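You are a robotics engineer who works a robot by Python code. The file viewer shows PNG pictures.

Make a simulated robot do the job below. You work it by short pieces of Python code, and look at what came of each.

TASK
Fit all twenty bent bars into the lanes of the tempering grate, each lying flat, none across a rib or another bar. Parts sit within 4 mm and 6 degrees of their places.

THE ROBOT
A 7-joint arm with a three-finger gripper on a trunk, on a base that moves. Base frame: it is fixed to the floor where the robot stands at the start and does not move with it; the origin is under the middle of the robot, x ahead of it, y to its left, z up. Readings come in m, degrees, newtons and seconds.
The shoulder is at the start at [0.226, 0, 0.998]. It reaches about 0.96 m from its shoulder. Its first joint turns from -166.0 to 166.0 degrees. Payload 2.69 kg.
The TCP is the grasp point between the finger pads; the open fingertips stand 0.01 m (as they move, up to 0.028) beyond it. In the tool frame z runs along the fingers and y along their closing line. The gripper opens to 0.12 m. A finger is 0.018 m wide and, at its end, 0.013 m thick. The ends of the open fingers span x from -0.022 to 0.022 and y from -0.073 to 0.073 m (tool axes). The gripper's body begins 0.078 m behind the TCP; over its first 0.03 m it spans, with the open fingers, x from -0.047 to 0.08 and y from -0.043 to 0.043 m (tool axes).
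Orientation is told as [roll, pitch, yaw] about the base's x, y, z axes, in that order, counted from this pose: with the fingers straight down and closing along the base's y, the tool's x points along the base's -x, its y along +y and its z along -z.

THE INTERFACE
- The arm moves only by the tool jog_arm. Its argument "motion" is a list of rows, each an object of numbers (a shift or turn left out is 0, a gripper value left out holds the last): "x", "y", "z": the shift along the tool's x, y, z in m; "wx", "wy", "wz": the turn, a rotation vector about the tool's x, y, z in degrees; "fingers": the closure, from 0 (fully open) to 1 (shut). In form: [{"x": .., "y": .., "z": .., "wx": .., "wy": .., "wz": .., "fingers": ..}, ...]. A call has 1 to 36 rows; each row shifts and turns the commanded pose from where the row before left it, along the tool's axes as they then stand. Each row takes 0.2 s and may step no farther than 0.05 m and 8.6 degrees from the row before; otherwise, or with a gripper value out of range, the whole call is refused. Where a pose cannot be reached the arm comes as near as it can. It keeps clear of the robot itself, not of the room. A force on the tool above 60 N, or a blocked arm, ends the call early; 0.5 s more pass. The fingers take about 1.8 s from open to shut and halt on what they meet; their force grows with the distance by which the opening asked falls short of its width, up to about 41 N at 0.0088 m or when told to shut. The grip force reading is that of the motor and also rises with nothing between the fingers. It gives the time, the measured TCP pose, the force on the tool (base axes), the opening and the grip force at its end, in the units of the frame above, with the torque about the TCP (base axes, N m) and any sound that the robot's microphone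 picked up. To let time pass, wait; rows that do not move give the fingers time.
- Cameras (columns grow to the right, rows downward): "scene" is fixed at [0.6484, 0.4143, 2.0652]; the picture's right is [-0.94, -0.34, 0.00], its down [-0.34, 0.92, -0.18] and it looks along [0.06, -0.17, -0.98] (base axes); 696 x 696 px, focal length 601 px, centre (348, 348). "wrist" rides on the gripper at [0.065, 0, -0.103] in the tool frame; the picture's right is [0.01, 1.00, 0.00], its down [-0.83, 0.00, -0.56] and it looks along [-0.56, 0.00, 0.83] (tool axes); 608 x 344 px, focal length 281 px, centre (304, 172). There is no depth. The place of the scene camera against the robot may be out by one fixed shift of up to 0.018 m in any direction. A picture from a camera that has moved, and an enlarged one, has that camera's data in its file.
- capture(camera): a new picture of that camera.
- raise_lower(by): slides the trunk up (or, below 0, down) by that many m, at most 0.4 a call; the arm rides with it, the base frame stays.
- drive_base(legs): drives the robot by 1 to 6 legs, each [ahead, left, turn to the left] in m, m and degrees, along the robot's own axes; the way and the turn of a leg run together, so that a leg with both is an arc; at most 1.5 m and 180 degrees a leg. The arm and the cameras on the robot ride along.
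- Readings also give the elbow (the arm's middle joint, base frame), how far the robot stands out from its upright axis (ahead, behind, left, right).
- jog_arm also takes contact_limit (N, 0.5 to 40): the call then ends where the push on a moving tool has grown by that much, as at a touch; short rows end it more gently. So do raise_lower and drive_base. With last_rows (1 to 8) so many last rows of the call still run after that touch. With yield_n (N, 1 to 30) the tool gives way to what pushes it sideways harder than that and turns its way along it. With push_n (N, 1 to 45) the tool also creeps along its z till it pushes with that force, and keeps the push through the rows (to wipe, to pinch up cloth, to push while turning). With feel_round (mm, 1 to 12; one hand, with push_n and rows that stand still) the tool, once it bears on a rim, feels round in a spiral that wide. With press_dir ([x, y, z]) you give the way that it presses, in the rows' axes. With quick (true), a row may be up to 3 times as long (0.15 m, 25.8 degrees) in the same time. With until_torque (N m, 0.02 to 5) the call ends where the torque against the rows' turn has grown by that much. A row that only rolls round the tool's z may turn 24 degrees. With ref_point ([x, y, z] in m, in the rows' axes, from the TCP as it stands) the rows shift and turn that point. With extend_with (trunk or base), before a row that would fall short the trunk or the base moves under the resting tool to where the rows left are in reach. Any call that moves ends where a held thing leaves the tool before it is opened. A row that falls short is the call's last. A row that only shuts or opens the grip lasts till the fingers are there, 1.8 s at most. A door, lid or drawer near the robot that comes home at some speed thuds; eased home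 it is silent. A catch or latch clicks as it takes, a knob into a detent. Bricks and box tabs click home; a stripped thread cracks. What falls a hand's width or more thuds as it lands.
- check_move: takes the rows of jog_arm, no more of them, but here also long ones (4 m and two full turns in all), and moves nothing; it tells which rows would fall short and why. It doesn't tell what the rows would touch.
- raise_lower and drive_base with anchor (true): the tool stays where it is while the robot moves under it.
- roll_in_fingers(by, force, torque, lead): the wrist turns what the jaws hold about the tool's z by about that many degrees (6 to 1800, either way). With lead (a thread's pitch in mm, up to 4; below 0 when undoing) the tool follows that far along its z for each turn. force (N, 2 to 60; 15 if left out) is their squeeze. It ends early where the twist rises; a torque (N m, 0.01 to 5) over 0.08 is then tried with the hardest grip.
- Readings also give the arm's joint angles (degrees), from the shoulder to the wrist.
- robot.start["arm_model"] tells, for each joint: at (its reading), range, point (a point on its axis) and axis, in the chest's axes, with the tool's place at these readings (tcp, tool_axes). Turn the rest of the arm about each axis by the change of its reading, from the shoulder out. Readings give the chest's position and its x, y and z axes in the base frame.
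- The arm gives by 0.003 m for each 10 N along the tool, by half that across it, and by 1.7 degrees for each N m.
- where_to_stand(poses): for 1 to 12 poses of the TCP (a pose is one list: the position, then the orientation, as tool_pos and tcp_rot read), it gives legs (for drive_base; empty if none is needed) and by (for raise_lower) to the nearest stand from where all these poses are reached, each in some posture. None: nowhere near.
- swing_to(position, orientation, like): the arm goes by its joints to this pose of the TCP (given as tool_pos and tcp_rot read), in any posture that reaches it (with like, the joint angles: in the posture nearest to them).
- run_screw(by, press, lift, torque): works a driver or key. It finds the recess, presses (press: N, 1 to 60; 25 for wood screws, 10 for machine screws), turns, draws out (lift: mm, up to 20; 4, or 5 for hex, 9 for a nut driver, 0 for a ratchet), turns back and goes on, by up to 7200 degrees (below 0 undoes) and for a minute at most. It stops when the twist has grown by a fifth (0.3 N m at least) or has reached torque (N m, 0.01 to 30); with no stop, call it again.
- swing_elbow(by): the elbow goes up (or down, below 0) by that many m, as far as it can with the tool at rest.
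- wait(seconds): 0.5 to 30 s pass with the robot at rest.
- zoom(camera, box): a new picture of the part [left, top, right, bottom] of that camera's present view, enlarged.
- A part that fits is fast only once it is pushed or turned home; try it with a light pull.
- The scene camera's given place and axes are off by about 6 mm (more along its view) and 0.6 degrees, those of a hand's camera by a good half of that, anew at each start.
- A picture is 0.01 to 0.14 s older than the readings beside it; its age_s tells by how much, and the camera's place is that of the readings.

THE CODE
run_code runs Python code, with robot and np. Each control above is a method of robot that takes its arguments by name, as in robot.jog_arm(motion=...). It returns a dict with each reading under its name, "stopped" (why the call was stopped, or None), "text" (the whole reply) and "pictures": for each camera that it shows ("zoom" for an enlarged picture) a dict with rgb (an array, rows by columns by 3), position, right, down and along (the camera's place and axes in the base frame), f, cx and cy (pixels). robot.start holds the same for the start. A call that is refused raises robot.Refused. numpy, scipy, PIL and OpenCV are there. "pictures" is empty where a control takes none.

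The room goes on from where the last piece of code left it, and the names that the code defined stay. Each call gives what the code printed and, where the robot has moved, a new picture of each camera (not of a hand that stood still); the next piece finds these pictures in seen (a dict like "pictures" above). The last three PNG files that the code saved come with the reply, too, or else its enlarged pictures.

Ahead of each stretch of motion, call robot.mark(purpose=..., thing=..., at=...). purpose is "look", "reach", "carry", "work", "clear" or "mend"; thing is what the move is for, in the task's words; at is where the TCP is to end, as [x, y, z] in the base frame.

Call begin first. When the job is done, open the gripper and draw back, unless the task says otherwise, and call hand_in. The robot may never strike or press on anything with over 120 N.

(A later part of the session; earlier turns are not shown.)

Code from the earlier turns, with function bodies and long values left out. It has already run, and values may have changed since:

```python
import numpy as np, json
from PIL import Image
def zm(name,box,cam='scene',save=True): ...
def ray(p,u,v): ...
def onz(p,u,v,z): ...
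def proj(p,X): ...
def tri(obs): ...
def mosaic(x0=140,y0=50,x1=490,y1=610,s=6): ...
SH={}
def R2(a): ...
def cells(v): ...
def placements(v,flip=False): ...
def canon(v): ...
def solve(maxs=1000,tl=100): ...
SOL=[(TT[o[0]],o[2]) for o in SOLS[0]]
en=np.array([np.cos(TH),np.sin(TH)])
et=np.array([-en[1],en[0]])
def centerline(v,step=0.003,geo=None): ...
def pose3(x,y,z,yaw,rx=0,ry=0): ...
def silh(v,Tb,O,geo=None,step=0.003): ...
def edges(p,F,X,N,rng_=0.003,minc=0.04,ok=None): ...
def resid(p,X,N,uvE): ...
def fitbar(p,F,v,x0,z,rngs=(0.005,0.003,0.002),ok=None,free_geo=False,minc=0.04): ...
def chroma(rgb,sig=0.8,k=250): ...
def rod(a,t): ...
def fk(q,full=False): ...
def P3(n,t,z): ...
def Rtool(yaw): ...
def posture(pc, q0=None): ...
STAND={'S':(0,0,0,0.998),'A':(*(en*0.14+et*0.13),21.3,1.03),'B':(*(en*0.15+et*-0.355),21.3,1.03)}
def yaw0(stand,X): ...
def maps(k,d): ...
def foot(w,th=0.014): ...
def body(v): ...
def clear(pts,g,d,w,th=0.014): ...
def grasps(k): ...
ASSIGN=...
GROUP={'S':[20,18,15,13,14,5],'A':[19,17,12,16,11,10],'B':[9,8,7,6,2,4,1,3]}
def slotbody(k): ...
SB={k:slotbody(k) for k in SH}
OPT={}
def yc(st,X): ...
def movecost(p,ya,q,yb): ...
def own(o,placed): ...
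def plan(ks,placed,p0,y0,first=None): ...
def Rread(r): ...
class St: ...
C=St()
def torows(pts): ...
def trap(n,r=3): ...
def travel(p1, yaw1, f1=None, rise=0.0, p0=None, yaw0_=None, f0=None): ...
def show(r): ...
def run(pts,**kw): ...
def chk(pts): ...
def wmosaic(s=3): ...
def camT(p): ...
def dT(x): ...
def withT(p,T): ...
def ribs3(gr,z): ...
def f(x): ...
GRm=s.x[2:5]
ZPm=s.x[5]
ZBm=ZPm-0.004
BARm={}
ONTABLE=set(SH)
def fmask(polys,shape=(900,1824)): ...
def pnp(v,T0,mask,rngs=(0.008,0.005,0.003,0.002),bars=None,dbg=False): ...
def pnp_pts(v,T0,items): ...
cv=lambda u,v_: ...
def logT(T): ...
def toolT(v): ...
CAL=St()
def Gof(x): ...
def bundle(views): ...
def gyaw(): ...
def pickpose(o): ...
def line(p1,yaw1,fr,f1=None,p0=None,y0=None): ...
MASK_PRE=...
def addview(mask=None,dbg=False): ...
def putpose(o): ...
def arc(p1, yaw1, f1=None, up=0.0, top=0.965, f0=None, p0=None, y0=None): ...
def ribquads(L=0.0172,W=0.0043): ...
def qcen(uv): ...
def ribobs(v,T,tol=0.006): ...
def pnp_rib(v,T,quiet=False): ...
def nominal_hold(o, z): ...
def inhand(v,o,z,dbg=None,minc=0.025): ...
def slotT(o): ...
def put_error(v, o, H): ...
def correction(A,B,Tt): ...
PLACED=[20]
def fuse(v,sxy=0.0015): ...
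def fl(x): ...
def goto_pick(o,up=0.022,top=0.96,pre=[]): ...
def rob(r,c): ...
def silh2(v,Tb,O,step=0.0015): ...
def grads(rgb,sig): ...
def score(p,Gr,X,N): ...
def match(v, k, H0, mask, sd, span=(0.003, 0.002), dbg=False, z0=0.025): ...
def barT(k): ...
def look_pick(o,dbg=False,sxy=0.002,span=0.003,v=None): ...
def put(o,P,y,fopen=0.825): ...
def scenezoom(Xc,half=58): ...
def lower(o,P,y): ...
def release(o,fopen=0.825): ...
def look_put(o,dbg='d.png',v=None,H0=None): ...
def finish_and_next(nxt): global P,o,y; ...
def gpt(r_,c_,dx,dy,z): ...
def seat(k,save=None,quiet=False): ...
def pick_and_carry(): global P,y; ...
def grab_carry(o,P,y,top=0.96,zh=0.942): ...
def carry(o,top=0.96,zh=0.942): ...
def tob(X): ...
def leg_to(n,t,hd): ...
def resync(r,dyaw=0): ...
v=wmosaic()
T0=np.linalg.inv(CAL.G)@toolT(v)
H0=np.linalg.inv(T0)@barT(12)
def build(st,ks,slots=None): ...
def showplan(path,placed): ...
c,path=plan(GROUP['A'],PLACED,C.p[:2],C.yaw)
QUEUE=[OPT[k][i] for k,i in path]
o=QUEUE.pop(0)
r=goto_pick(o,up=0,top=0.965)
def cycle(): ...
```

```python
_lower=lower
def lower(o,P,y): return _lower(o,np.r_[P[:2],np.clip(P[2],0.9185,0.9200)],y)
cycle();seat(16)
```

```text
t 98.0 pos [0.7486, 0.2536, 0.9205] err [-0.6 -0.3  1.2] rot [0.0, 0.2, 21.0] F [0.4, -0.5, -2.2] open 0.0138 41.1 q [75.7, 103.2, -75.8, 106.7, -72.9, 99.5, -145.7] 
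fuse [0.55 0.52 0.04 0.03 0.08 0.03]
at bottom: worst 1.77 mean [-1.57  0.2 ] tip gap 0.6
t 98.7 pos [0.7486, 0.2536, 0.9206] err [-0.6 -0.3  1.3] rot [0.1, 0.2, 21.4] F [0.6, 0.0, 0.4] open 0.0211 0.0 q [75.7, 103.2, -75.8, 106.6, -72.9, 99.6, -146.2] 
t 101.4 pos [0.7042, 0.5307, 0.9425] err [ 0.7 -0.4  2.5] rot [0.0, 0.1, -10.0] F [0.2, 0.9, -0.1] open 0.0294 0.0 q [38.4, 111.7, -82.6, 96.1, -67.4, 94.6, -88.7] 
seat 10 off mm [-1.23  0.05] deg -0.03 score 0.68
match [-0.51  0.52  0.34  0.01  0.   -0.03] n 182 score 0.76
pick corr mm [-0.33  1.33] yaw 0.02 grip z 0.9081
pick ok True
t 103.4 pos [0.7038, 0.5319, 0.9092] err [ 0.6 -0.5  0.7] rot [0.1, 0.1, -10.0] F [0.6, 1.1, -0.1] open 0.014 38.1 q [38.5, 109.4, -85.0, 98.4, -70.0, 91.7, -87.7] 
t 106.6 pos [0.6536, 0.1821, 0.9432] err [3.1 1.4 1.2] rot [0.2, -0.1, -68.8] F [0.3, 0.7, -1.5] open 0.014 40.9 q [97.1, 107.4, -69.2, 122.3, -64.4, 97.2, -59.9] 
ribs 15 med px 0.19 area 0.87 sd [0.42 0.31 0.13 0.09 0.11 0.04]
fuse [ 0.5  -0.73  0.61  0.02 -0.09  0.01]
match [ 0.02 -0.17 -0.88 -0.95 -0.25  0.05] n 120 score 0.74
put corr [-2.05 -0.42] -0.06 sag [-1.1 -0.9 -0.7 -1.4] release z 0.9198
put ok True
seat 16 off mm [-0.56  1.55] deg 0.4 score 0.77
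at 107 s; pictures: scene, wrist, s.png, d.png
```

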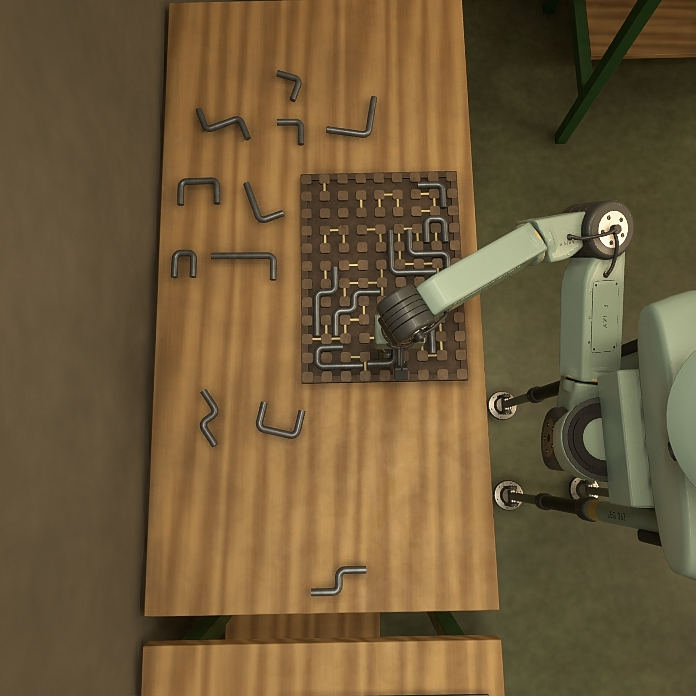

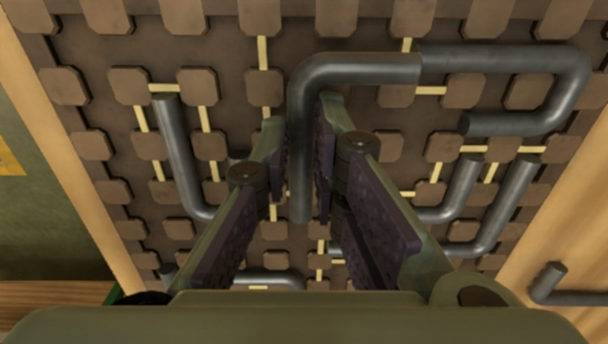

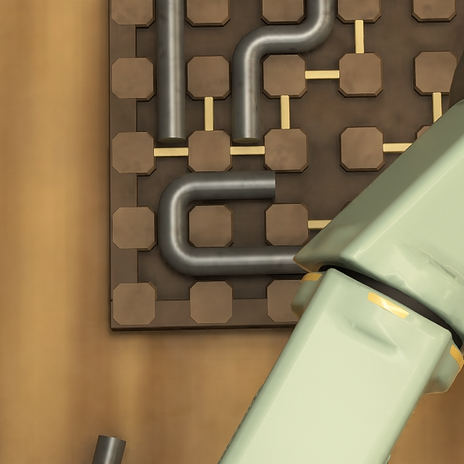

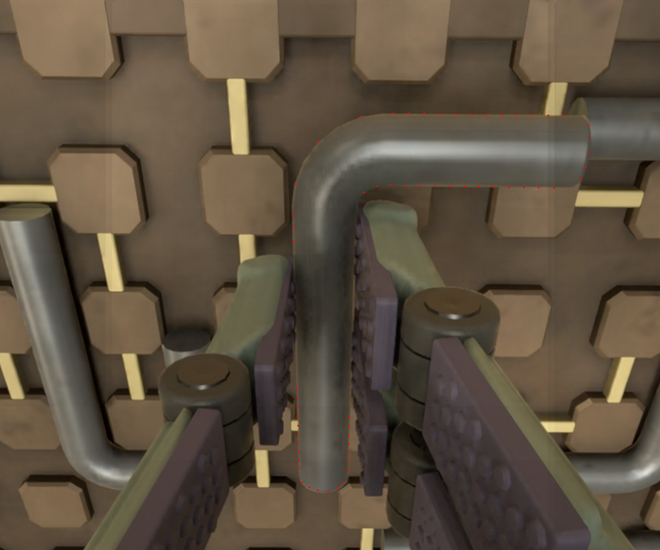

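```python
def lower(o,P,y): return _lower(o,np.r_[C.p[:2]+0.7*(P[:2]-C.p[:2]),np.clip(P[2],0.9185,0.9200)],y)
cycle();seat(17)
```

```text
t 108.1 pos [0.6502, 0.1807, 0.9217] err [1.1 0.3 1.9] rot [0.2, -0.1, -68.8] F [0.0, -0.1, -1.5] open 0.014 40.6 q [97.6, 105.8, -71.4, 124.5, -66.7, 95.6, -59.2] 
fuse [ 0.47 -0.23  1.18  0.03 -0.03 -0.02]
at bottom: worst 0.97 mean [0.57 0.95] tip gap 0.5
t 108.9 pos [0.6503, 0.1807, 0.9218] err [1.2 0.3 2. ] rot [0.3, 0.3, -68.9] F [0.2, 0.2, 0.0] open 0.0208 0.0 q [97.7, 105.6, -71.3, 124.3, -66.4, 95.6, -59.4] 
t 112.6 pos [0.581, 0.5999, 0.9397] err [-1.  -0.9 -0.3] rot [0.1, -0.3, -158.6] F [-0.5, -0.3, -0.6] open 0.0288 0.1 q [27.3, 109.9, -78.3, 105.3, -67.4, 95.6, 81.1] 
seat 17 off mm [-0.85 -2.68] deg -1.44 score 0.28
match [-0.31 -0.97  0.24 -0.    0.    0.  ] n 121 score 0.72
pick corr mm [0.36 1.86] yaw -0.12 grip z 0.911
pick ok True
t 115.0 pos [0.5815, 0.6022, 0.9115] err [-0.8 -0.5  1. ] rot [0.2, -0.2, -158.9] F [0.2, 0.0, 0.5] open 0.014 41.0 q [27.2, 108.2, -81.0, 107.0, -69.8, 93.1, 82.0] 
t 118.8 pos [0.6654, 0.0607, 0.9421] err [-1.2  0.   0.1] rot [0.1, -0.2, -158.8] F [0.1, -0.1, -1.7] open 0.014 40.6 q [107.3, 105.7, -72.3, 113.0, -68.4, 99.6, 10.1] 
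ribs 18 med px 0.18 area 0.85 sd [0.24 0.35 0.09 0.11 0.05 0.03]
fuse [ 0.2   0.78  0.39 -0.03 -0.06  0.01]
match [-0.7  -0.16  0.39 -0.64 -0.06 -0.07] n 77 score 0.69
put corr [2.2  0.84] -0.16 sag [0.9 0.8 0.4 0.4] release z 0.921
put ok True
seat 17 off mm [0.5  0.37] deg -0.36 score 0.75
at 119 s; pictures: scene, wrist, s.png, d.png
```

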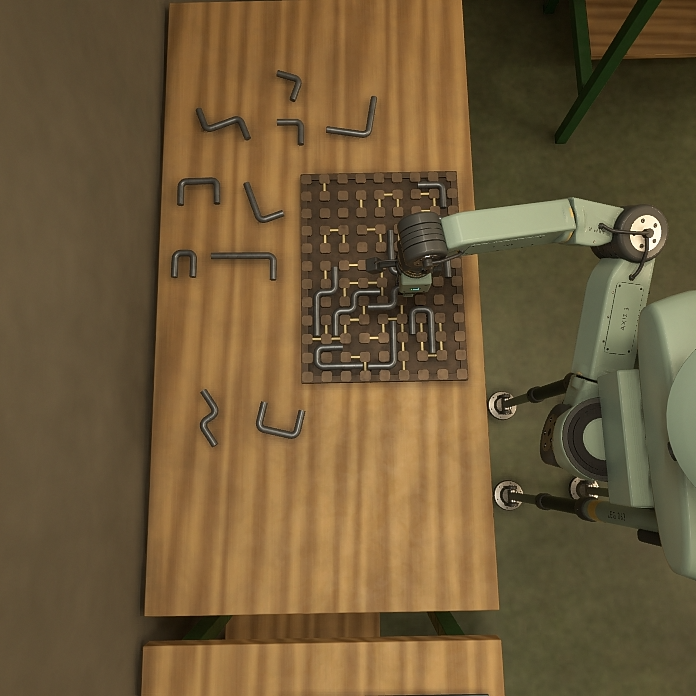

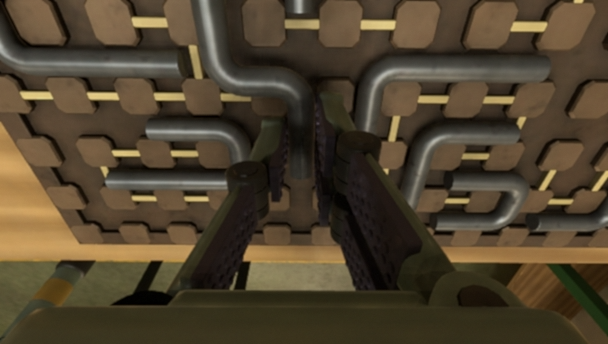

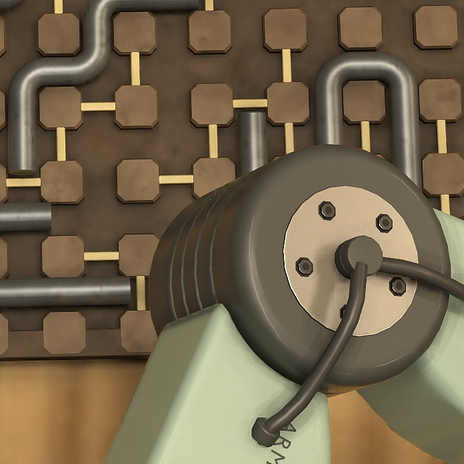

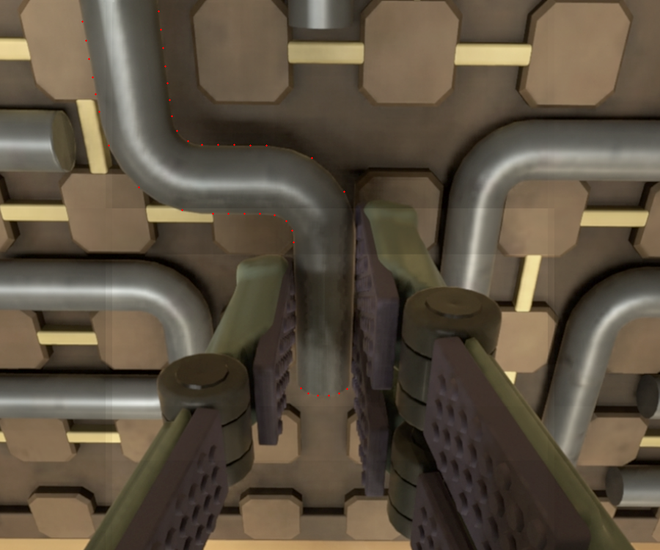

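```python
cycle();seat(19)
```

```text
t 120.3 pos [0.6678, 0.0625, 0.9201] err [-0.3  1.2  0.1] rot [0.1, -0.2, -158.9] F [1.0, 0.2, -0.3] open 0.014 41.2 q [107.0, 104.3, -74.5, 114.4, -70.4, 97.9, 10.9] 
fuse [-0.33  0.54 -0.33 -0.06 -0.09 -0.  ]
at bottom: worst 1.02 mean [ 0.95 -0.42] tip gap 0.5
t 121.0 pos [0.6681, 0.0619, 0.9195] err [-0.   0.6 -0.5] rot [0.2, -0.1, -158.9] F [-0.8, 0.6, 1.5] open 0.0211 0.1 q [107.1, 104.3, -74.4, 114.4, -70.4, 97.9, 10.9] 
t 124.7 pos [0.9563, 0.4012, 0.9388] err [ 0.5  0.7 -1.2] rot [0.0, -0.2, 144.9] F [0.0, 0.6, -0.6] open 0.03 0.0 q [26.4, 107.8, -97.8, 35.7, -73.1, 100.0, 66.0] 
seat 19 off mm [ 0.7  -0.07] deg -0.15 score 0.86
match [ 1.04 -0.42  0.37 -0.    0.01  0.21] n 103 score 0.79
pick corr mm [ 0.87 -1.37] yaw -0.1 grip z 0.9115
pick ok True
t 126.6 pos [0.9569, 0.3986, 0.9117] err [ 0.2 -0.5  1.2] rot [-0.1, -0.2, 144.8] F [0.8, -0.4, -0.3] open 0.014 36.9 q [28.7, 106.0, -98.0, 40.1, -73.4, 97.1, 67.8] 
t 130.6 pos [0.7667, -0.1475, 0.9419] err [ 0.8 -2.1 -0.1] rot [-0.1, 0.1, -159.1] F [0.7, 0.0, -0.8] open 0.014 40.8 q [95.1, 106.0, -84.5, 65.8, -77.3, 101.3, -26.9] 
ribs 10 med px 0.23 area 0.85 sd [0.61 0.68 0.61 0.21 0.2  0.11]
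fuse [-0.91 -0.56 -0.39  0.04 -0.04 -0.03]
match [-1.24 -0.23 -0.06  0.16 -0.22  0.03] n 32 score 0.78
put corr [1.85 2.01] 0.2 sag [-0.  -0.2 -0.3 -0.4] release z 0.9194
put ok True
seat 19 off mm [ 0.73 -0.1 ] deg -0.13 score 0.87
at 131 s; pictures: scene, wrist, s.png, d.png
```

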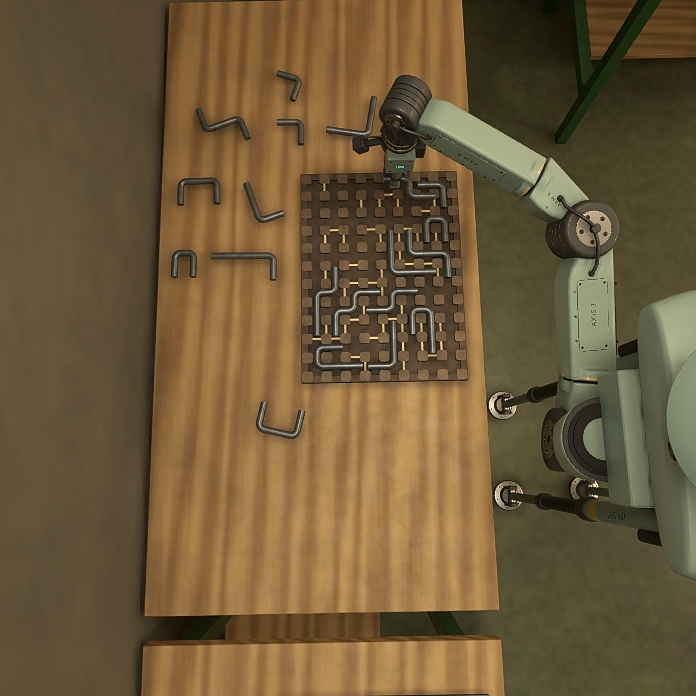

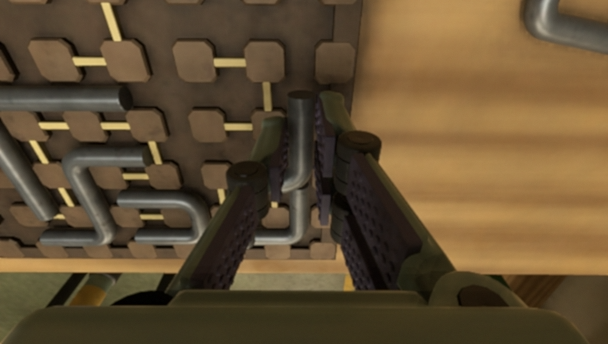

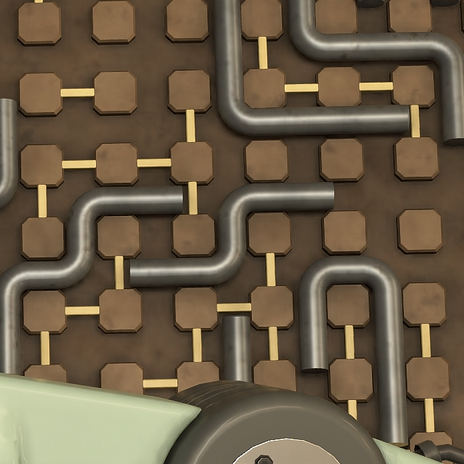

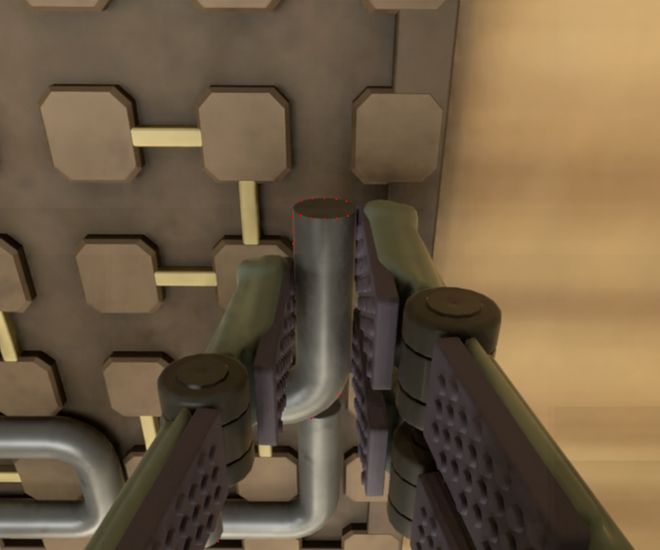

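```python
cycle()
```

```text
t 132.1 pos [0.7674, -0.1442, 0.9193] err [ 0.2 -0.3 -0.1] rot [-0.1, 0.1, -158.5] F [0.0, 0.8, -0.9] open 0.014 40.9 q [95.9, 104.3, -85.3, 68.3, -78.2, 99.3, -26.1] 
fuse [-0.59 -0.64 -0.6  -0.    0.01  0.08]
at bottom: worst 1.25 mean [1.05 0.79] tip gap 0.2
t 133.0 pos [0.767, -0.1454, 0.9197] err [-0.2 -1.5  0.3] rot [0.0, 0.0, -158.5] F [-0.4, 0.4, 0.7] open 0.0212 0.1 q [95.9, 104.3, -85.3, 68.3, -78.2, 99.4, -26.1] 
t 136.8 pos [0.809, 0.4137, 0.9397] err [ 0.4  0.9 -0.3] rot [0.2, 0.1, -172.6] F [0.0, 1.2, 0.5] open 0.0295 0.1 q [49.5, 111.9, -86.7, 86.5, -68.4, 94.3, 52.5] 
seat 11 off mm [0.86 1.47] deg 0.35 score 0.85
match [ 0.03 -1.32  0.41  0.02  0.01 -0.01] n 156 score 0.74
pick corr mm [-0.08  1.24] yaw 0.1 grip z 0.9103
pick ok True
t 138.7 pos [0.808, 0.4138, 0.9106] err [-0.5 -0.3  0.3] rot [-0.2, 0.2, -172.6] F [0.0, -0.6, -0.4] open 0.0139 38.0 q [49.8, 110.0, -88.5, 88.9, -70.2, 91.6, 53.7] 
t 142.6 pos [0.757, 0.013, 0.9413] err [ 1.2 -0.4 -0.7] rot [0.0, 0.1, -69.4] F [0.1, -0.1, -1.4] open 0.0139 40.7 q [95.5, 104.3, -77.2, 91.8, -74.8, 102.0, -90.0] 
ribs 14 med px 0.2 area 0.89 sd [0.43 0.37 0.15 0.11 0.11 0.05]
fuse [-0.07 -0.21  0.12  0.02  0.01 -0.13]
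match [ 0.7  -0.11 -0.08 -0.04 -0.02  0.11] n 87 score 0.78
put corr [-0.11 -0.67] 0.44 sag [-0.1 -0.1 -0.1 -0.1 -0.1] release z 0.9202
put ok True
at 143 s; pictures: scene, wrist, s.png, d.png
```

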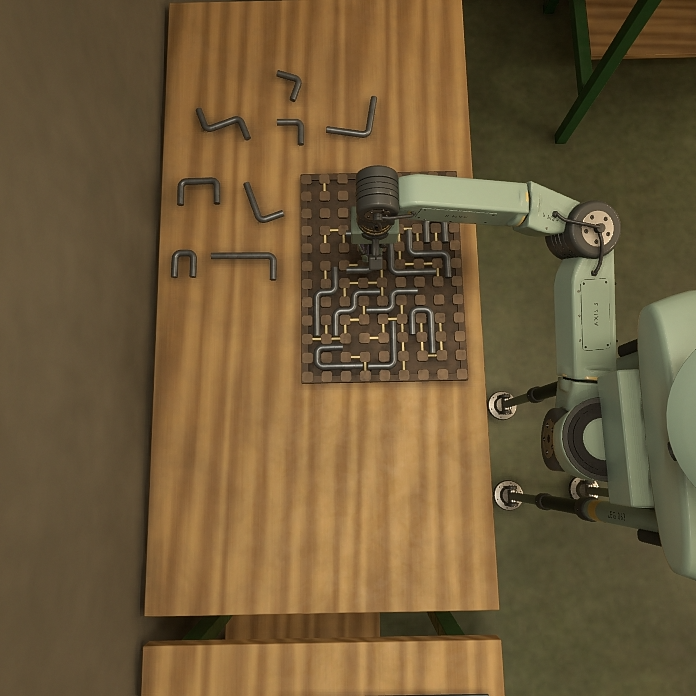

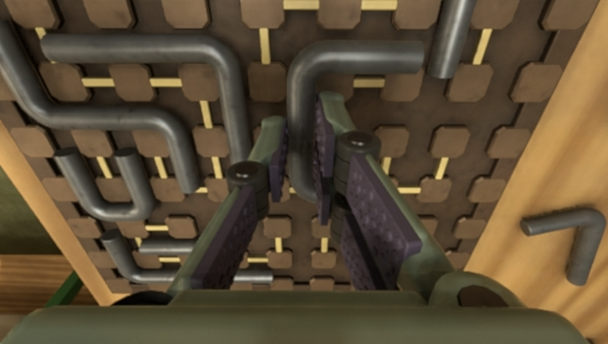

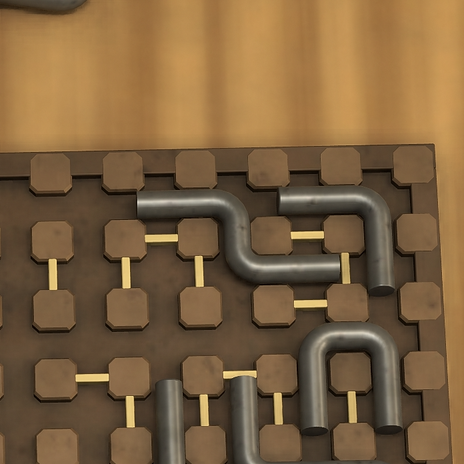

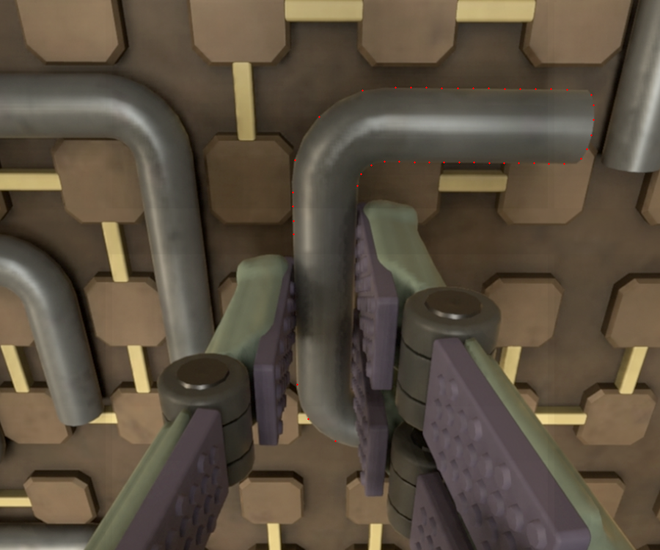

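```python
def nt(X): return np.array([X[:2]@en,X[:2]@et])
for n_,t_ in ((0.155,-0.33),(0.155,-0.36),(0.155,-0.385)):
    sh=np.array([n_+0.226,t_]);print('stand',n_,t_)
    for k in GROUP['B']:
        a=[np.hypot(np.linalg.norm(nt(o_['gp']+[0.0125,0.003])-sh),0.94+0.235-1.034) for o_ in OPT[k]];b=[np.hypot(np.linalg.norm(nt(o_['tp']+[0.0125,0.003])-sh),0.919+0.235-1.034) for o_ in OPT[k]]
        print('  ',k,'pick',round(min(a),3),round(max(a),3),'put',round(min(b),3),round(max(b),3))
```

```text
stand 0.155 -0.33
   9 pick 0.556 0.598 put 0.427 0.461
   8 pick 0.713 0.75 put 0.418 0.443
   7 pick 0.546 0.588 put 0.277 0.282
   6 pick 0.668 0.742 put 0.34 0.388
   2 pick 0.645 0.744 put 0.386 0.465
   4 pick 0.422 0.441 put 0.354 0.39
   1 pick 0.59 0.629 put 0.397 0.424
   3 pick 0.533 0.575 put 0.284 0.317
stand 0.155 -0.36
   9 pick 0.562 0.602 put 0.428 0.464
   8 pick 0.717 0.754 put 0.435 0.461
   7 pick 0.546 0.587 put 0.295 0.299
   6 pick 0.665 0.74 put 0.364 0.41
   2 pick 0.636 0.735 put 0.386 0.461
   4 pick 0.407 0.428 put 0.351 0.385
   1 pick 0.575 0.613 put 0.403 0.428
   3 pick 0.523 0.564 put 0.285 0.315
stand 0.155 -0.385
   9 pick 0.568 0.607 put 0.43 0.469
   8 pick 0.721 0.759 put 0.45 0.477
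   7 pick 0.546 0.587 put 0.311 0.317
   6 pick 0.664 0.738 put 0.384 0.43
   2 pick 0.629 0.727 put 0.388 0.459
   4 pick 0.395 0.418 put 0.35 0.382
   1 pick 0.563 0.601 put 0.41 0.433
   3 pick 0.515 0.555 put 0.288 0.315
at 143 s; pictures: none, as the robot has not moved
```

```python
STAND['B2']=(*(en*0.17+et*-0.37),21.2,0.998);build('B2',GROUP['B'])
c,path=plan(GROUP['B'],PLACED+[12],np.array([0.97,-0.43]),-69);showplan(path,PLACED+[12])
for k,i in path:
    o_=OPT[k][i];print(k,[ (yaw0('B2',np.r_[o_[w],z])[2][[1,3,5]].round().tolist(),round(yaw0('B2',np.r_[o_[w],z])[1],1)) for w,z in(('gp',0.945),('tp',0.919),('tp',0.95))])
```

```text
4 3 com 26 pick [ 0.861 -0.272] -79 q7 -50 put [ 0.842 -0.116] 21 q7 -124 clear 37 109 [0. 0.]
1 0 com 25 pick [ 1.072 -0.311] 3 q7 -154 put [0.795 0.029] -159 q7 79 clear 7 70 [0. 0.]
9 1 com 8 pick [0.991 0.098] -160 q7 51 put [0.872 0.029] -69 q7 -23 clear 7 44 [0. 0.]
2 6 com 0 pick [ 1.155 -0.159] -139 q7 -11 put [ 0.867 -0.065] -159 q7 59 clear 7 95 [0. 0.]
7 1 com 10 pick [ 1.022 -0.006] -229 q7 113 put [0.574 0.062] -69 q7 33 clear 7 43 [0. 0.]
3 2 com 25 pick [ 0.988 -0.187] -70 q7 -58 put [ 0.76  -0.103] -249 q7 159 clear 7 25 [0. 0.]
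6 5 com 40 pick [ 1.108 -0.007] -248 q7 116 put [0.613 0.173] -69 q7 22 clear 7 26 [0. 0.]
8 2 com 22 pick [1.09  0.163] -69 q7 -63 put [0.705 0.157] 21 q7 -83 clear 7 13 [0. 0.]
4 [([106.0, 123.0, 99.0], np.float64(0.0)), ([105.0, 127.0, 96.0], np.float64(0.0)), ([107.0, 125.0, 99.0], np.float64(0.0))]
1 [([107.0, 77.0, 100.0], np.float64(0.0)), ([105.0, 124.0, 96.0], np.float64(0.0)), ([107.0, 121.0, 99.0], np.float64(0.0))]
9 [([107.0, 79.0, 100.0], np.float64(0.0)), ([105.0, 112.0, 97.0], np.float64(0.0)), ([107.0, 109.0, 99.0], np.float64(0.0))]
2 [([106.0, 52.0, 102.0], np.float64(0.0)), ([105.0, 120.0, 96.0], np.float64(0.0)), ([107.0, 118.0, 99.0], np.float64(0.0))]
7 [([107.0, 84.0, 100.0], np.float64(0.0)), ([104.0, 140.0, 95.0], np.float64(0.0)), ([106.0, 137.0, 98.0], np.float64(0.0))]
3 [([107.0, 100.0, 99.0], np.float64(0.0)), ([104.0, 139.0, 96.0], np.float64(0.0)), ([106.0, 136.0, 98.0], np.float64(0.0))]
6 [([107.0, 59.0, 101.0], np.float64(0.0)), ([105.0, 120.0, 96.0], np.float64(0.0)), ([107.0, 118.0, 99.0], np.float64(0.0))]
8 [([105.0, 29.0, 103.0], np.float64(0.0)), ([105.0, 116.0, 97.0], np.float64(0.0)), ([107.0, 114.0, 99.0], np.float64(0.0))]
at 143 s; pictures: none, as the robot has not moved
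```

```python
if finish_and_next(None):
    robot.mark(purpose='clear',thing='bent bar',at=fl(C.p+[0,0,0.05]))
    run(line(C.p+[0,0,0.05],C.yaw,[.12,.45,.82,1.]))
    leg=leg_to(0.17,-0.37,21.2);print(leg)
    robot.mark(purpose='reach',thing='bent bars on the right',at=[0.97,-0.43,0.97])
    r=robot.drive_base(legs=[leg]);print(r['text']);resync(r,leg[2])
    b=np.array(r['robot x, y, heading'][:2]);print('base n,t',b@en,b@et);seat(12,'s.png')
```

```text
t 144.2 pos [0.7553, 0.0117, 0.9206] err [-0.4 -1.3  0.6] rot [-0.2, 0.1, -68.8] F [0.6, -0.4, -0.9] open 0.0139 41.0 q [96.3, 102.6, -78.6, 93.6, -76.3, 100.4, -90.1] 
fuse [ 0.52 -0.05  0.44 -0.03 -0.02 -0.05]
at bottom: worst 2.21 mean [-0.24  2.18] tip gap 0.4
HALT at put
at 144 s; pictures: scene, wrist, 575_zoom.png, 576_zoom.png, 577_zoom.png
```

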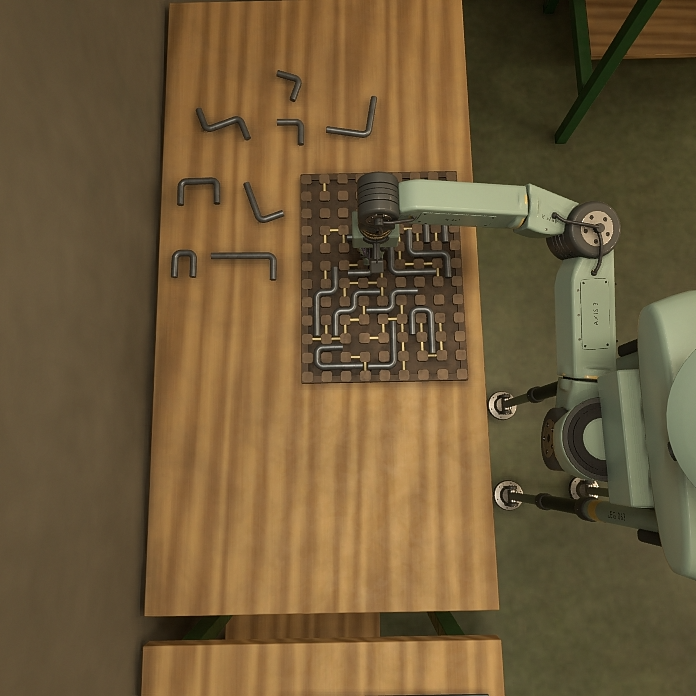

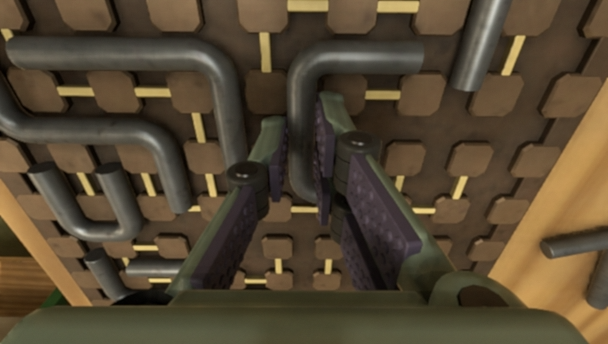

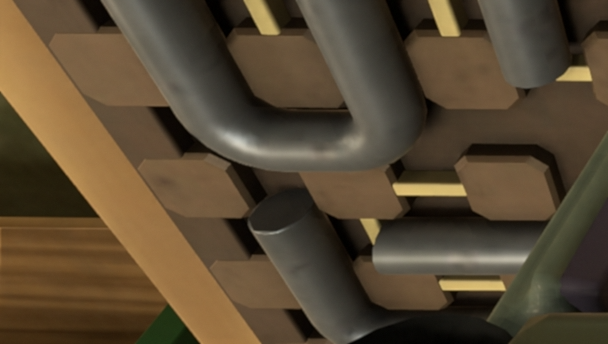

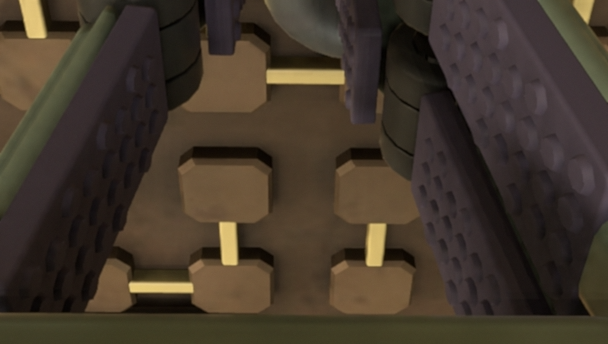

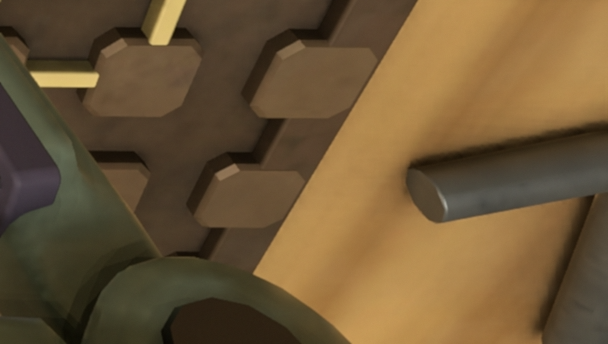

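```python
def nudge():
    q=C.p+np.r_[C.corr[0],0];robot.mark(purpose='carry',thing='bent bar',at=fl(q));return run([(q,C.yaw,None)])
print(C.corr);nudge()
if release(o):
    robot.mark(purpose='clear',thing='bent bar',at=fl(C.p+[0,0,0.05]))
    run(line(C.p+[0,0,0.05],C.yaw,[.12,.45,.82,1.]))
    leg=leg_to(0.17,-0.37,21.2);print(leg)
    robot.mark(purpose='reach',thing='bent bars on the right',at=[0.97,-0.43,0.97])
    r=robot.drive_base(legs=[leg]);print(r['text']);resync(r,leg[2])
    b=np.array(r['robot x, y, heading'][:2]);print('base n,t',b@en,b@et);seat(12,'s.png')
```

```text
(array([0.00193873, 0.00101706]), np.float64(-0.046225157550591436))
t 144.7 pos [0.7565, 0.0134, 0.9206] err [-1.1 -0.6  0.6] rot [-0.2, 0.1, -68.8] F [0.2, 0.0, -2.0] open 0.0139 40.9 q [95.9, 102.7, -78.6, 93.4, -76.3, 100.4, -89.9] 
t 145.5 pos [0.7574, 0.0129, 0.9216] err [-0.2 -1.1  1.6] rot [-0.1, 0.2, -68.3] F [0.2, 0.3, -0.4] open 0.0213 0.1 q [95.8, 102.7, -78.6, 93.3, -76.4, 100.5, -90.4] 
t 146.7 pos [0.7578, 0.014, 0.9711] err [0.2 0.  1.1] rot [-0.1, 0.2, -68.3] F [0.3, 0.8, -0.1] open 0.0213 0.1 q [94.6, 106.4, -75.4, 89.0, -73.2, 104.4, -91.7] 
[0.0401, -0.4947, 0.0]
time_s: 150.8
tool_pos: [0.9692, -0.4321, 0.9697]
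tcp_rot: [-0.1, 0.2, -68.5]
force: [0.7, -0.4, 0.3]
torque: [-0.02, 0.02, 0.04]
opening: 0.0213
gripper_force: 0.0
joint angles: [94.7, 106.3, -75.4, 89.1, -73.2, 104.4, -91.8]
elbow: [0.6308, -0.5187, 1.1039]
trunk travel left (down, up): [-0.574, 0.039]
robot x, y, heading: [0.2922, -0.2746, 20.9]
stands out: [0.62, 0.306, 0.306, 0.441]
chest position: [0.4107, -0.2333, 0.9975]
chest axes: [[0.9337, 0.358, -0.0001], [-0.358, 0.9337, 0.0009], [0.0004, -0.0008, 1.0]]
t 150.8 pos [0.9692, -0.4321, 0.9697] err [ 0.1 -0.2  0.1] rot [-0.1, 0.2, -68.5] F [0.7, -0.4, 0.3] open 0.0213 0.0 q [94.7, 106.3, -75.4, 89.1, -73.2, 104.4, -91.8] 
base n,t 0.1726808997586433 -0.36189405474329833
seat 12 off mm [ 0.71 -0.14] deg 0.34 score 0.85
at 151 s; pictures: scene, wrist, s.png
```

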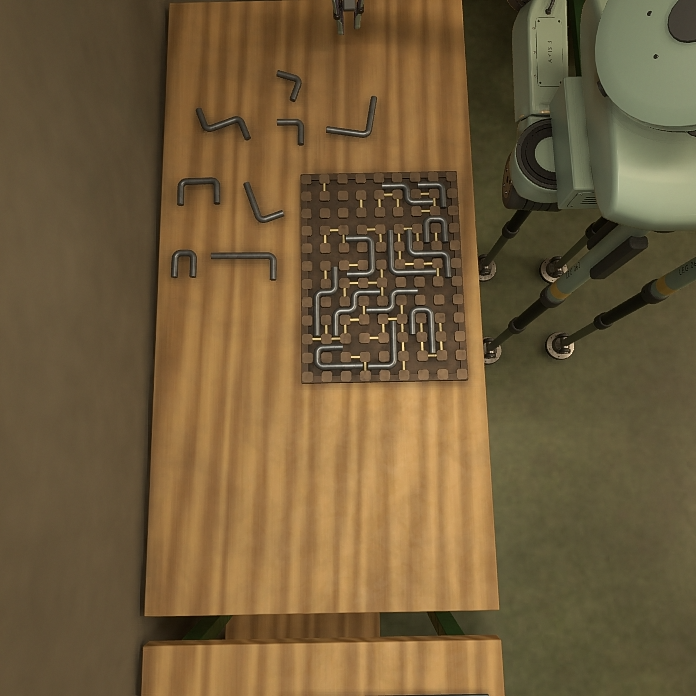

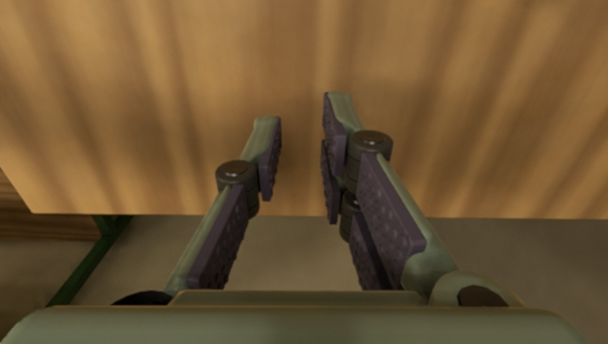

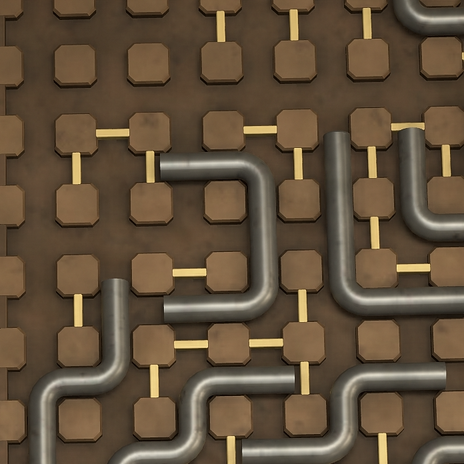

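```python
for k in PLACED: seat(k)
STAND['B3']=(*r['robot x, y, heading'],0.998);res=[]
for a1,a3 in ((16,15),(15,16)):
    ASSIGN[1]=[a1];ASSIGN[3]=[a3];SB[1]=slotbody(1);SB[3]=slotbody(3);build('B3',GROUP['B'])
    c,path=plan(GROUP['B'],PLACED,C.p[:2],C.yaw);print(c);showplan(path,PLACED);res.append((c,a1,a3,[OPT[k][i] for k,i in path]))
Image.fromarray(robot.zoom(camera='scene',box=[270,160,500,390])['pictures']['zoom']['rgb']).save('s.png')
```

```text
seat 20 off mm [0.04 0.25] deg 0.25 score 0.77
seat 14 off mm [ 0.74 -0.92] deg -0.61 score 0.8
seat 5 off mm [-1.36  1.33] deg -0.09 score 0.76
seat 15 off mm [ 1.02 -0.14] deg -0.13 score 0.82
seat 13 off mm [1.6  0.73] deg -0.13 score 0.74
seat 18 off mm [ 0.14 -1.08] deg -0.07 score 0.79
seat 16 off mm [-0.57  1.51] deg 0.39 score 0.8
seat 10 off mm [-1.2   0.19] deg 0.16 score 0.79
seat 17 off mm [0.48 0.36] deg -0.39 score 0.77
seat 19 off mm [ 0.74 -0.06] deg -0.18 score 0.88
seat 11 off mm [0.82 1.36] deg 0.41 score 0.86
seat 12 off mm [ 0.73 -0.18] deg 0.3 score 0.85
286.80894728457736
4 3 com 26 pick [ 0.861 -0.272] -79 q7 -51 put [ 0.842 -0.116] 21 q7 -125 clear 37 109 [0. 0.]
1 0 com 25 pick [ 1.072 -0.311] 3 q7 -155 put [0.795 0.029] -159 q7 78 clear 7 70 [0. 0.]
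9 1 com 8 pick [0.991 0.098] -160 q7 51 put [0.872 0.029] -69 q7 -24 clear 7 44 [0. 0.]
2 6 com 0 pick [ 1.155 -0.159] -139 q7 -11 put [ 0.867 -0.065] -159 q7 59 clear 7 95 [0. 0.]
7 1 com 10 pick [ 1.022 -0.006] -229 q7 112 put [0.574 0.062] -69 q7 33 clear 7 43 [0. 0.]
3 2 com 25 pick [ 0.988 -0.187] -70 q7 -59 put [ 0.76  -0.103] -249 q7 158 clear 7 25 [0. 0.]
6 5 com 40 pick [ 1.108 -0.007] -248 q7 116 put [0.613 0.173] -69 q7 23 clear 7 26 [0. 0.]
8 2 com 22 pick [1.09  0.163] -69 q7 -62 put [0.705 0.157] 21 q7 -82 clear 7 13 [0. 0.]
284.6317114916322
1 2 com 25 pick [ 1.036 -0.279] -87 q7 -57 put [ 0.76  -0.103] -249 q7 158 clear 7 45 [0. 0.]
6 5 com 40 pick [ 1.108 -0.007] -248 q7 116 put [0.613 0.173] -69 q7 23 clear 7 26 [0. 0.]
2 6 com 0 pick [ 1.155 -0.159] -139 q7 -11 put [ 0.867 -0.065] -159 q7 59 clear 48 95 [0. 0.]
7 1 com 10 pick [ 1.022 -0.006] -229 q7 112 put [0.574 0.062] -69 q7 33 clear 7 43 [0. 0.]
4 3 com 26 pick [ 0.861 -0.272] -79 q7 -51 put [ 0.842 -0.116] 21 q7 -125 clear 7 109 [0. 0.]
3 0 com 25 pick [ 1.032 -0.207] 20 q7 -156 put [0.795 0.029] -159 q7 78 clear 7 24 [0. 0.]
9 1 com 8 pick [0.991 0.098] -160 q7 51 put [0.872 0.029] -69 q7 -24 clear 7 44 [0. 0.]
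8 2 com 22 pick [1.09  0.163] -69 q7 -62 put [0.705 0.157] 21 q7 -82 clear 7 13 [0. 0.]
at 151 s; pictures: s.png
```

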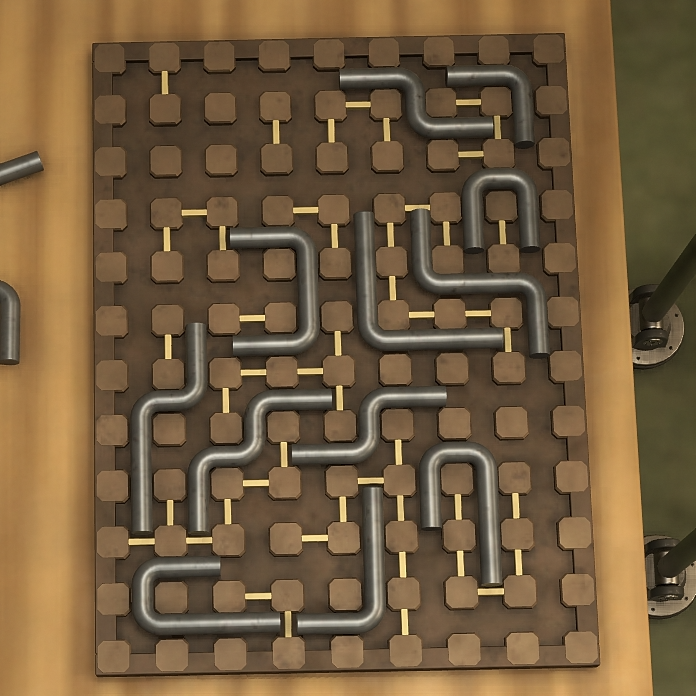

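```python
QUEUE=list(res[1][3])
def lower(o,P,y):
    ok=_lower(o,np.r_[C.p[:2]+0.7*(P[:2]-C.p[:2]),np.clip(P[2],0.9185,0.9200)],y)
    if not ok and C.gap<0.003 and np.linalg.norm(C.corr[0])<0.0035 and abs(C.corr[1])<0.8: return not nudge()['stopped']
    return ok
o=QUEUE[0];X,ya=pickpose(o);Xp,yb=putpose(o)
print(chk([(np.r_[X[:2],0.94],ya,None),(np.r_[X[:2],0.91],ya,None),(np.r_[(X+Xp)[:2]/2,0.96],(ya+yb)/2,None),(np.r_[Xp[:2],0.942],yb,None),(np.r_[Xp[:2],0.919],yb,None)]))
o=QUEUE.pop(0);r=goto_pick(o,up=0,top=0.962)
if r and not r['stopped']:
    P,y=look_pick(o,'p.png');print(C.ok);pick_and_carry()
```

```text
every row is in reach
t 152.4 pos [1.0359, -0.279, 0.9392] err [-0.4 -0.2 -0.8] rot [-0.2, -0.4, -87.4] F [-0.2, -0.2, -0.6] open 0.03 0.0 q [75.7, 108.0, -82.1, 87.5, -72.4, 98.6, -57.3] 
match [-0.15  0.37  0.03  0.   -0.01  0.11] n 87 score 0.85
pick corr mm [ 1.27 -0.26] yaw -0.06 grip z 0.9116
True
t 154.4 pos [1.0374, -0.2795, 0.911] err [-0.1 -0.5  0.5] rot [-0.1, -0.3, -87.3] F [0.6, 0.3, -0.6] open 0.014 35.3 q [76.1, 105.8, -83.9, 89.5, -74.3, 96.3, -56.8] 
t 159.8 pos [0.7607, -0.1024, 0.9426] err [0.8 0.5 0.6] rot [-0.1, 0.4, 111.2] F [0.4, 0.8, -1.2] open 0.014 41.0 q [79.6, 113.1, -61.7, 137.3, -54.3, 90.7, 153.5] 
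ribs 11 med px 0.14 area 0.87 sd [0.44 0.31 0.15 0.08 0.11 0.04]
fuse [ 0.07  0.86  0.05 -0.03  0.01  0.  ]
match [ 0.03 -0.22 -0.02  0.31  0.12 -0.07] n 27 score 0.79
put corr [-0.18  0.23] -0.21 sag [ 0.3  0.1 -0. ] release z 0.9198
put ok True
at 160 s; pictures: scene, wrist, p.png, d.png
```

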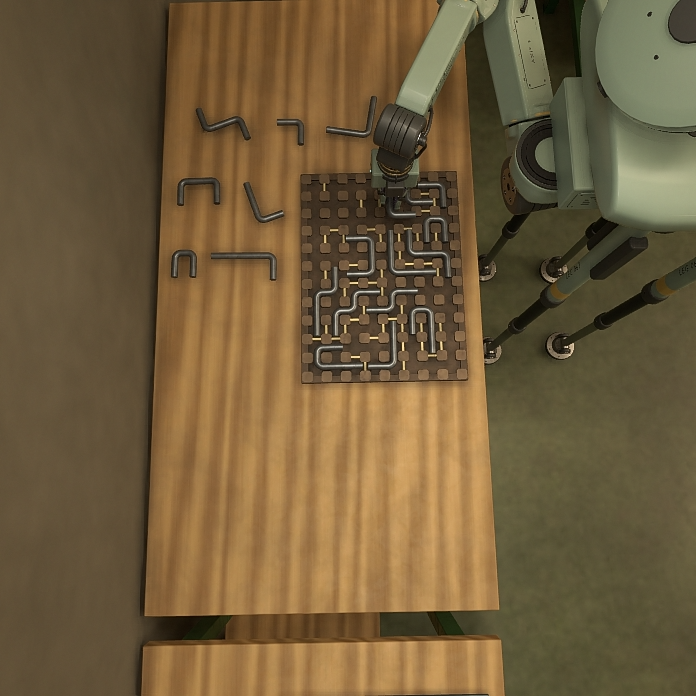

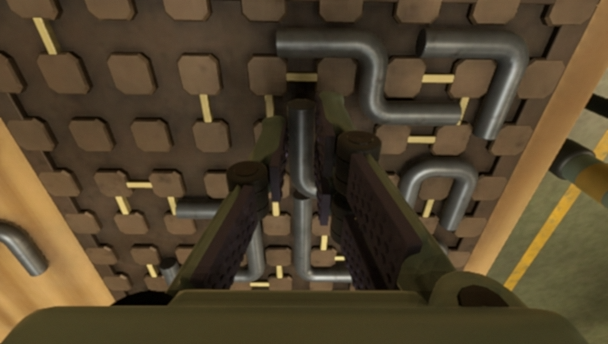

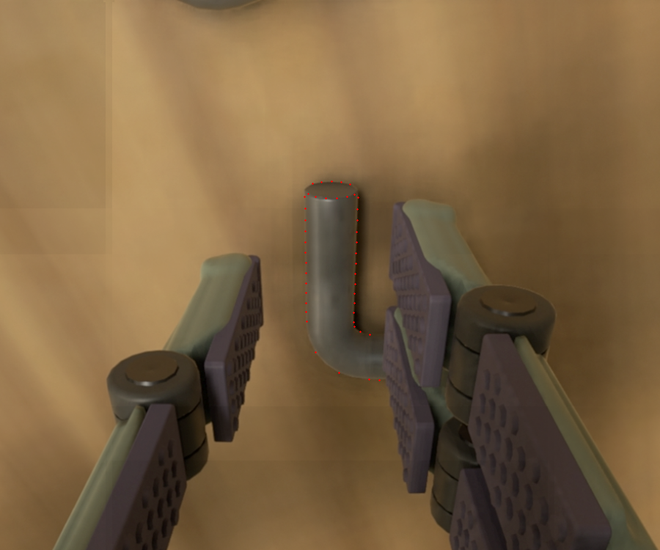

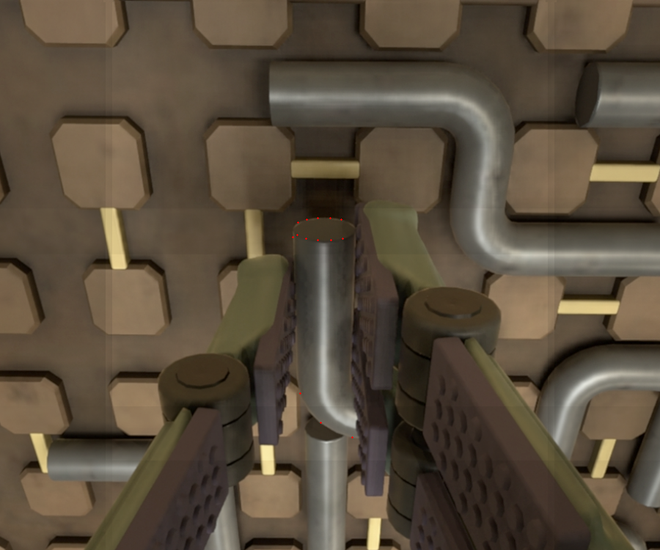

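```python
cycle()
```

```text
t 161.3 pos [0.7602, -0.102, 0.9208] err [0.4 0.7 1. ] rot [-0.1, -0.1, 110.8] F [0.5, -0.2, -1.6] open 0.014 40.8 q [79.6, 112.3, -64.8, 139.4, -56.9, 88.1, 154.5] 
fuse [-0.27  0.82  0.12 -0.04  0.04 -0.04]
at bottom: worst 1.09 mean [0.99 0.26] tip gap 0.6
t 162.1 pos [0.7602, -0.102, 0.9209] err [0.4 0.7 1.1] rot [-0.1, -0.1, 110.8] F [-0.1, 0.1, 0.5] open 0.0213 0.1 q [79.6, 112.3, -64.7, 139.4, -56.9, 88.1, 154.4] 
t 165.3 pos [1.1092, -0.0054, 0.9385] err [ 1.6  2.  -1.5] rot [-0.1, 0.2, 111.8] F [-0.1, 0.1, 0.3] open 0.0292 0.0 q [34.7, 107.4, -88.8, 59.9, -75.6, 99.6, 115.8] 
seat 1 off mm [0.58 0.66] deg 0.18 score 0.8
match [-0.63 -1.19  0.87 -0.08 -0.01 -0.01] n 210 score 0.82
pick corr mm [ 0.2  -1.04] yaw 0.18 grip z 0.9119
pick ok True
t 167.2 pos [1.1082, -0.0085, 0.9095] err [ 0.4 -0.1 -1. ] rot [-0.2, 0.2, 112.3] F [-0.8, 0.5, 1.1] open 0.0138 37.5 q [36.2, 105.4, -89.8, 63.3, -76.6, 97.0, 116.6] 
t 172.9 pos [0.611, 0.1733, 0.9411] err [-1.9  0.6 -0.9] rot [0.3, -0.2, -68.9] F [0.3, 0.2, -1.7] open 0.0138 41.1 q [10.3, 104.7, -69.7, 119.3, -67.1, 100.0, 23.6] 
ribs 11 med px 0.35 area 0.88 sd [0.5  0.5  0.2  0.13 0.13 0.05]
fuse [ 0.3   0.59  0.78 -0.06 -0.05  0.06]
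match [-0.81 -0.14 -0.08  0.25 -0.2   0.13] n 162 score 0.73
put corr [ 0.76 -0.23] 0.19 sag [-0.5 -0.3 -0.2  0.  -0.1] release z 0.9215
put ok True
at 173 s; pictures: scene, wrist, s.png, d.png
```

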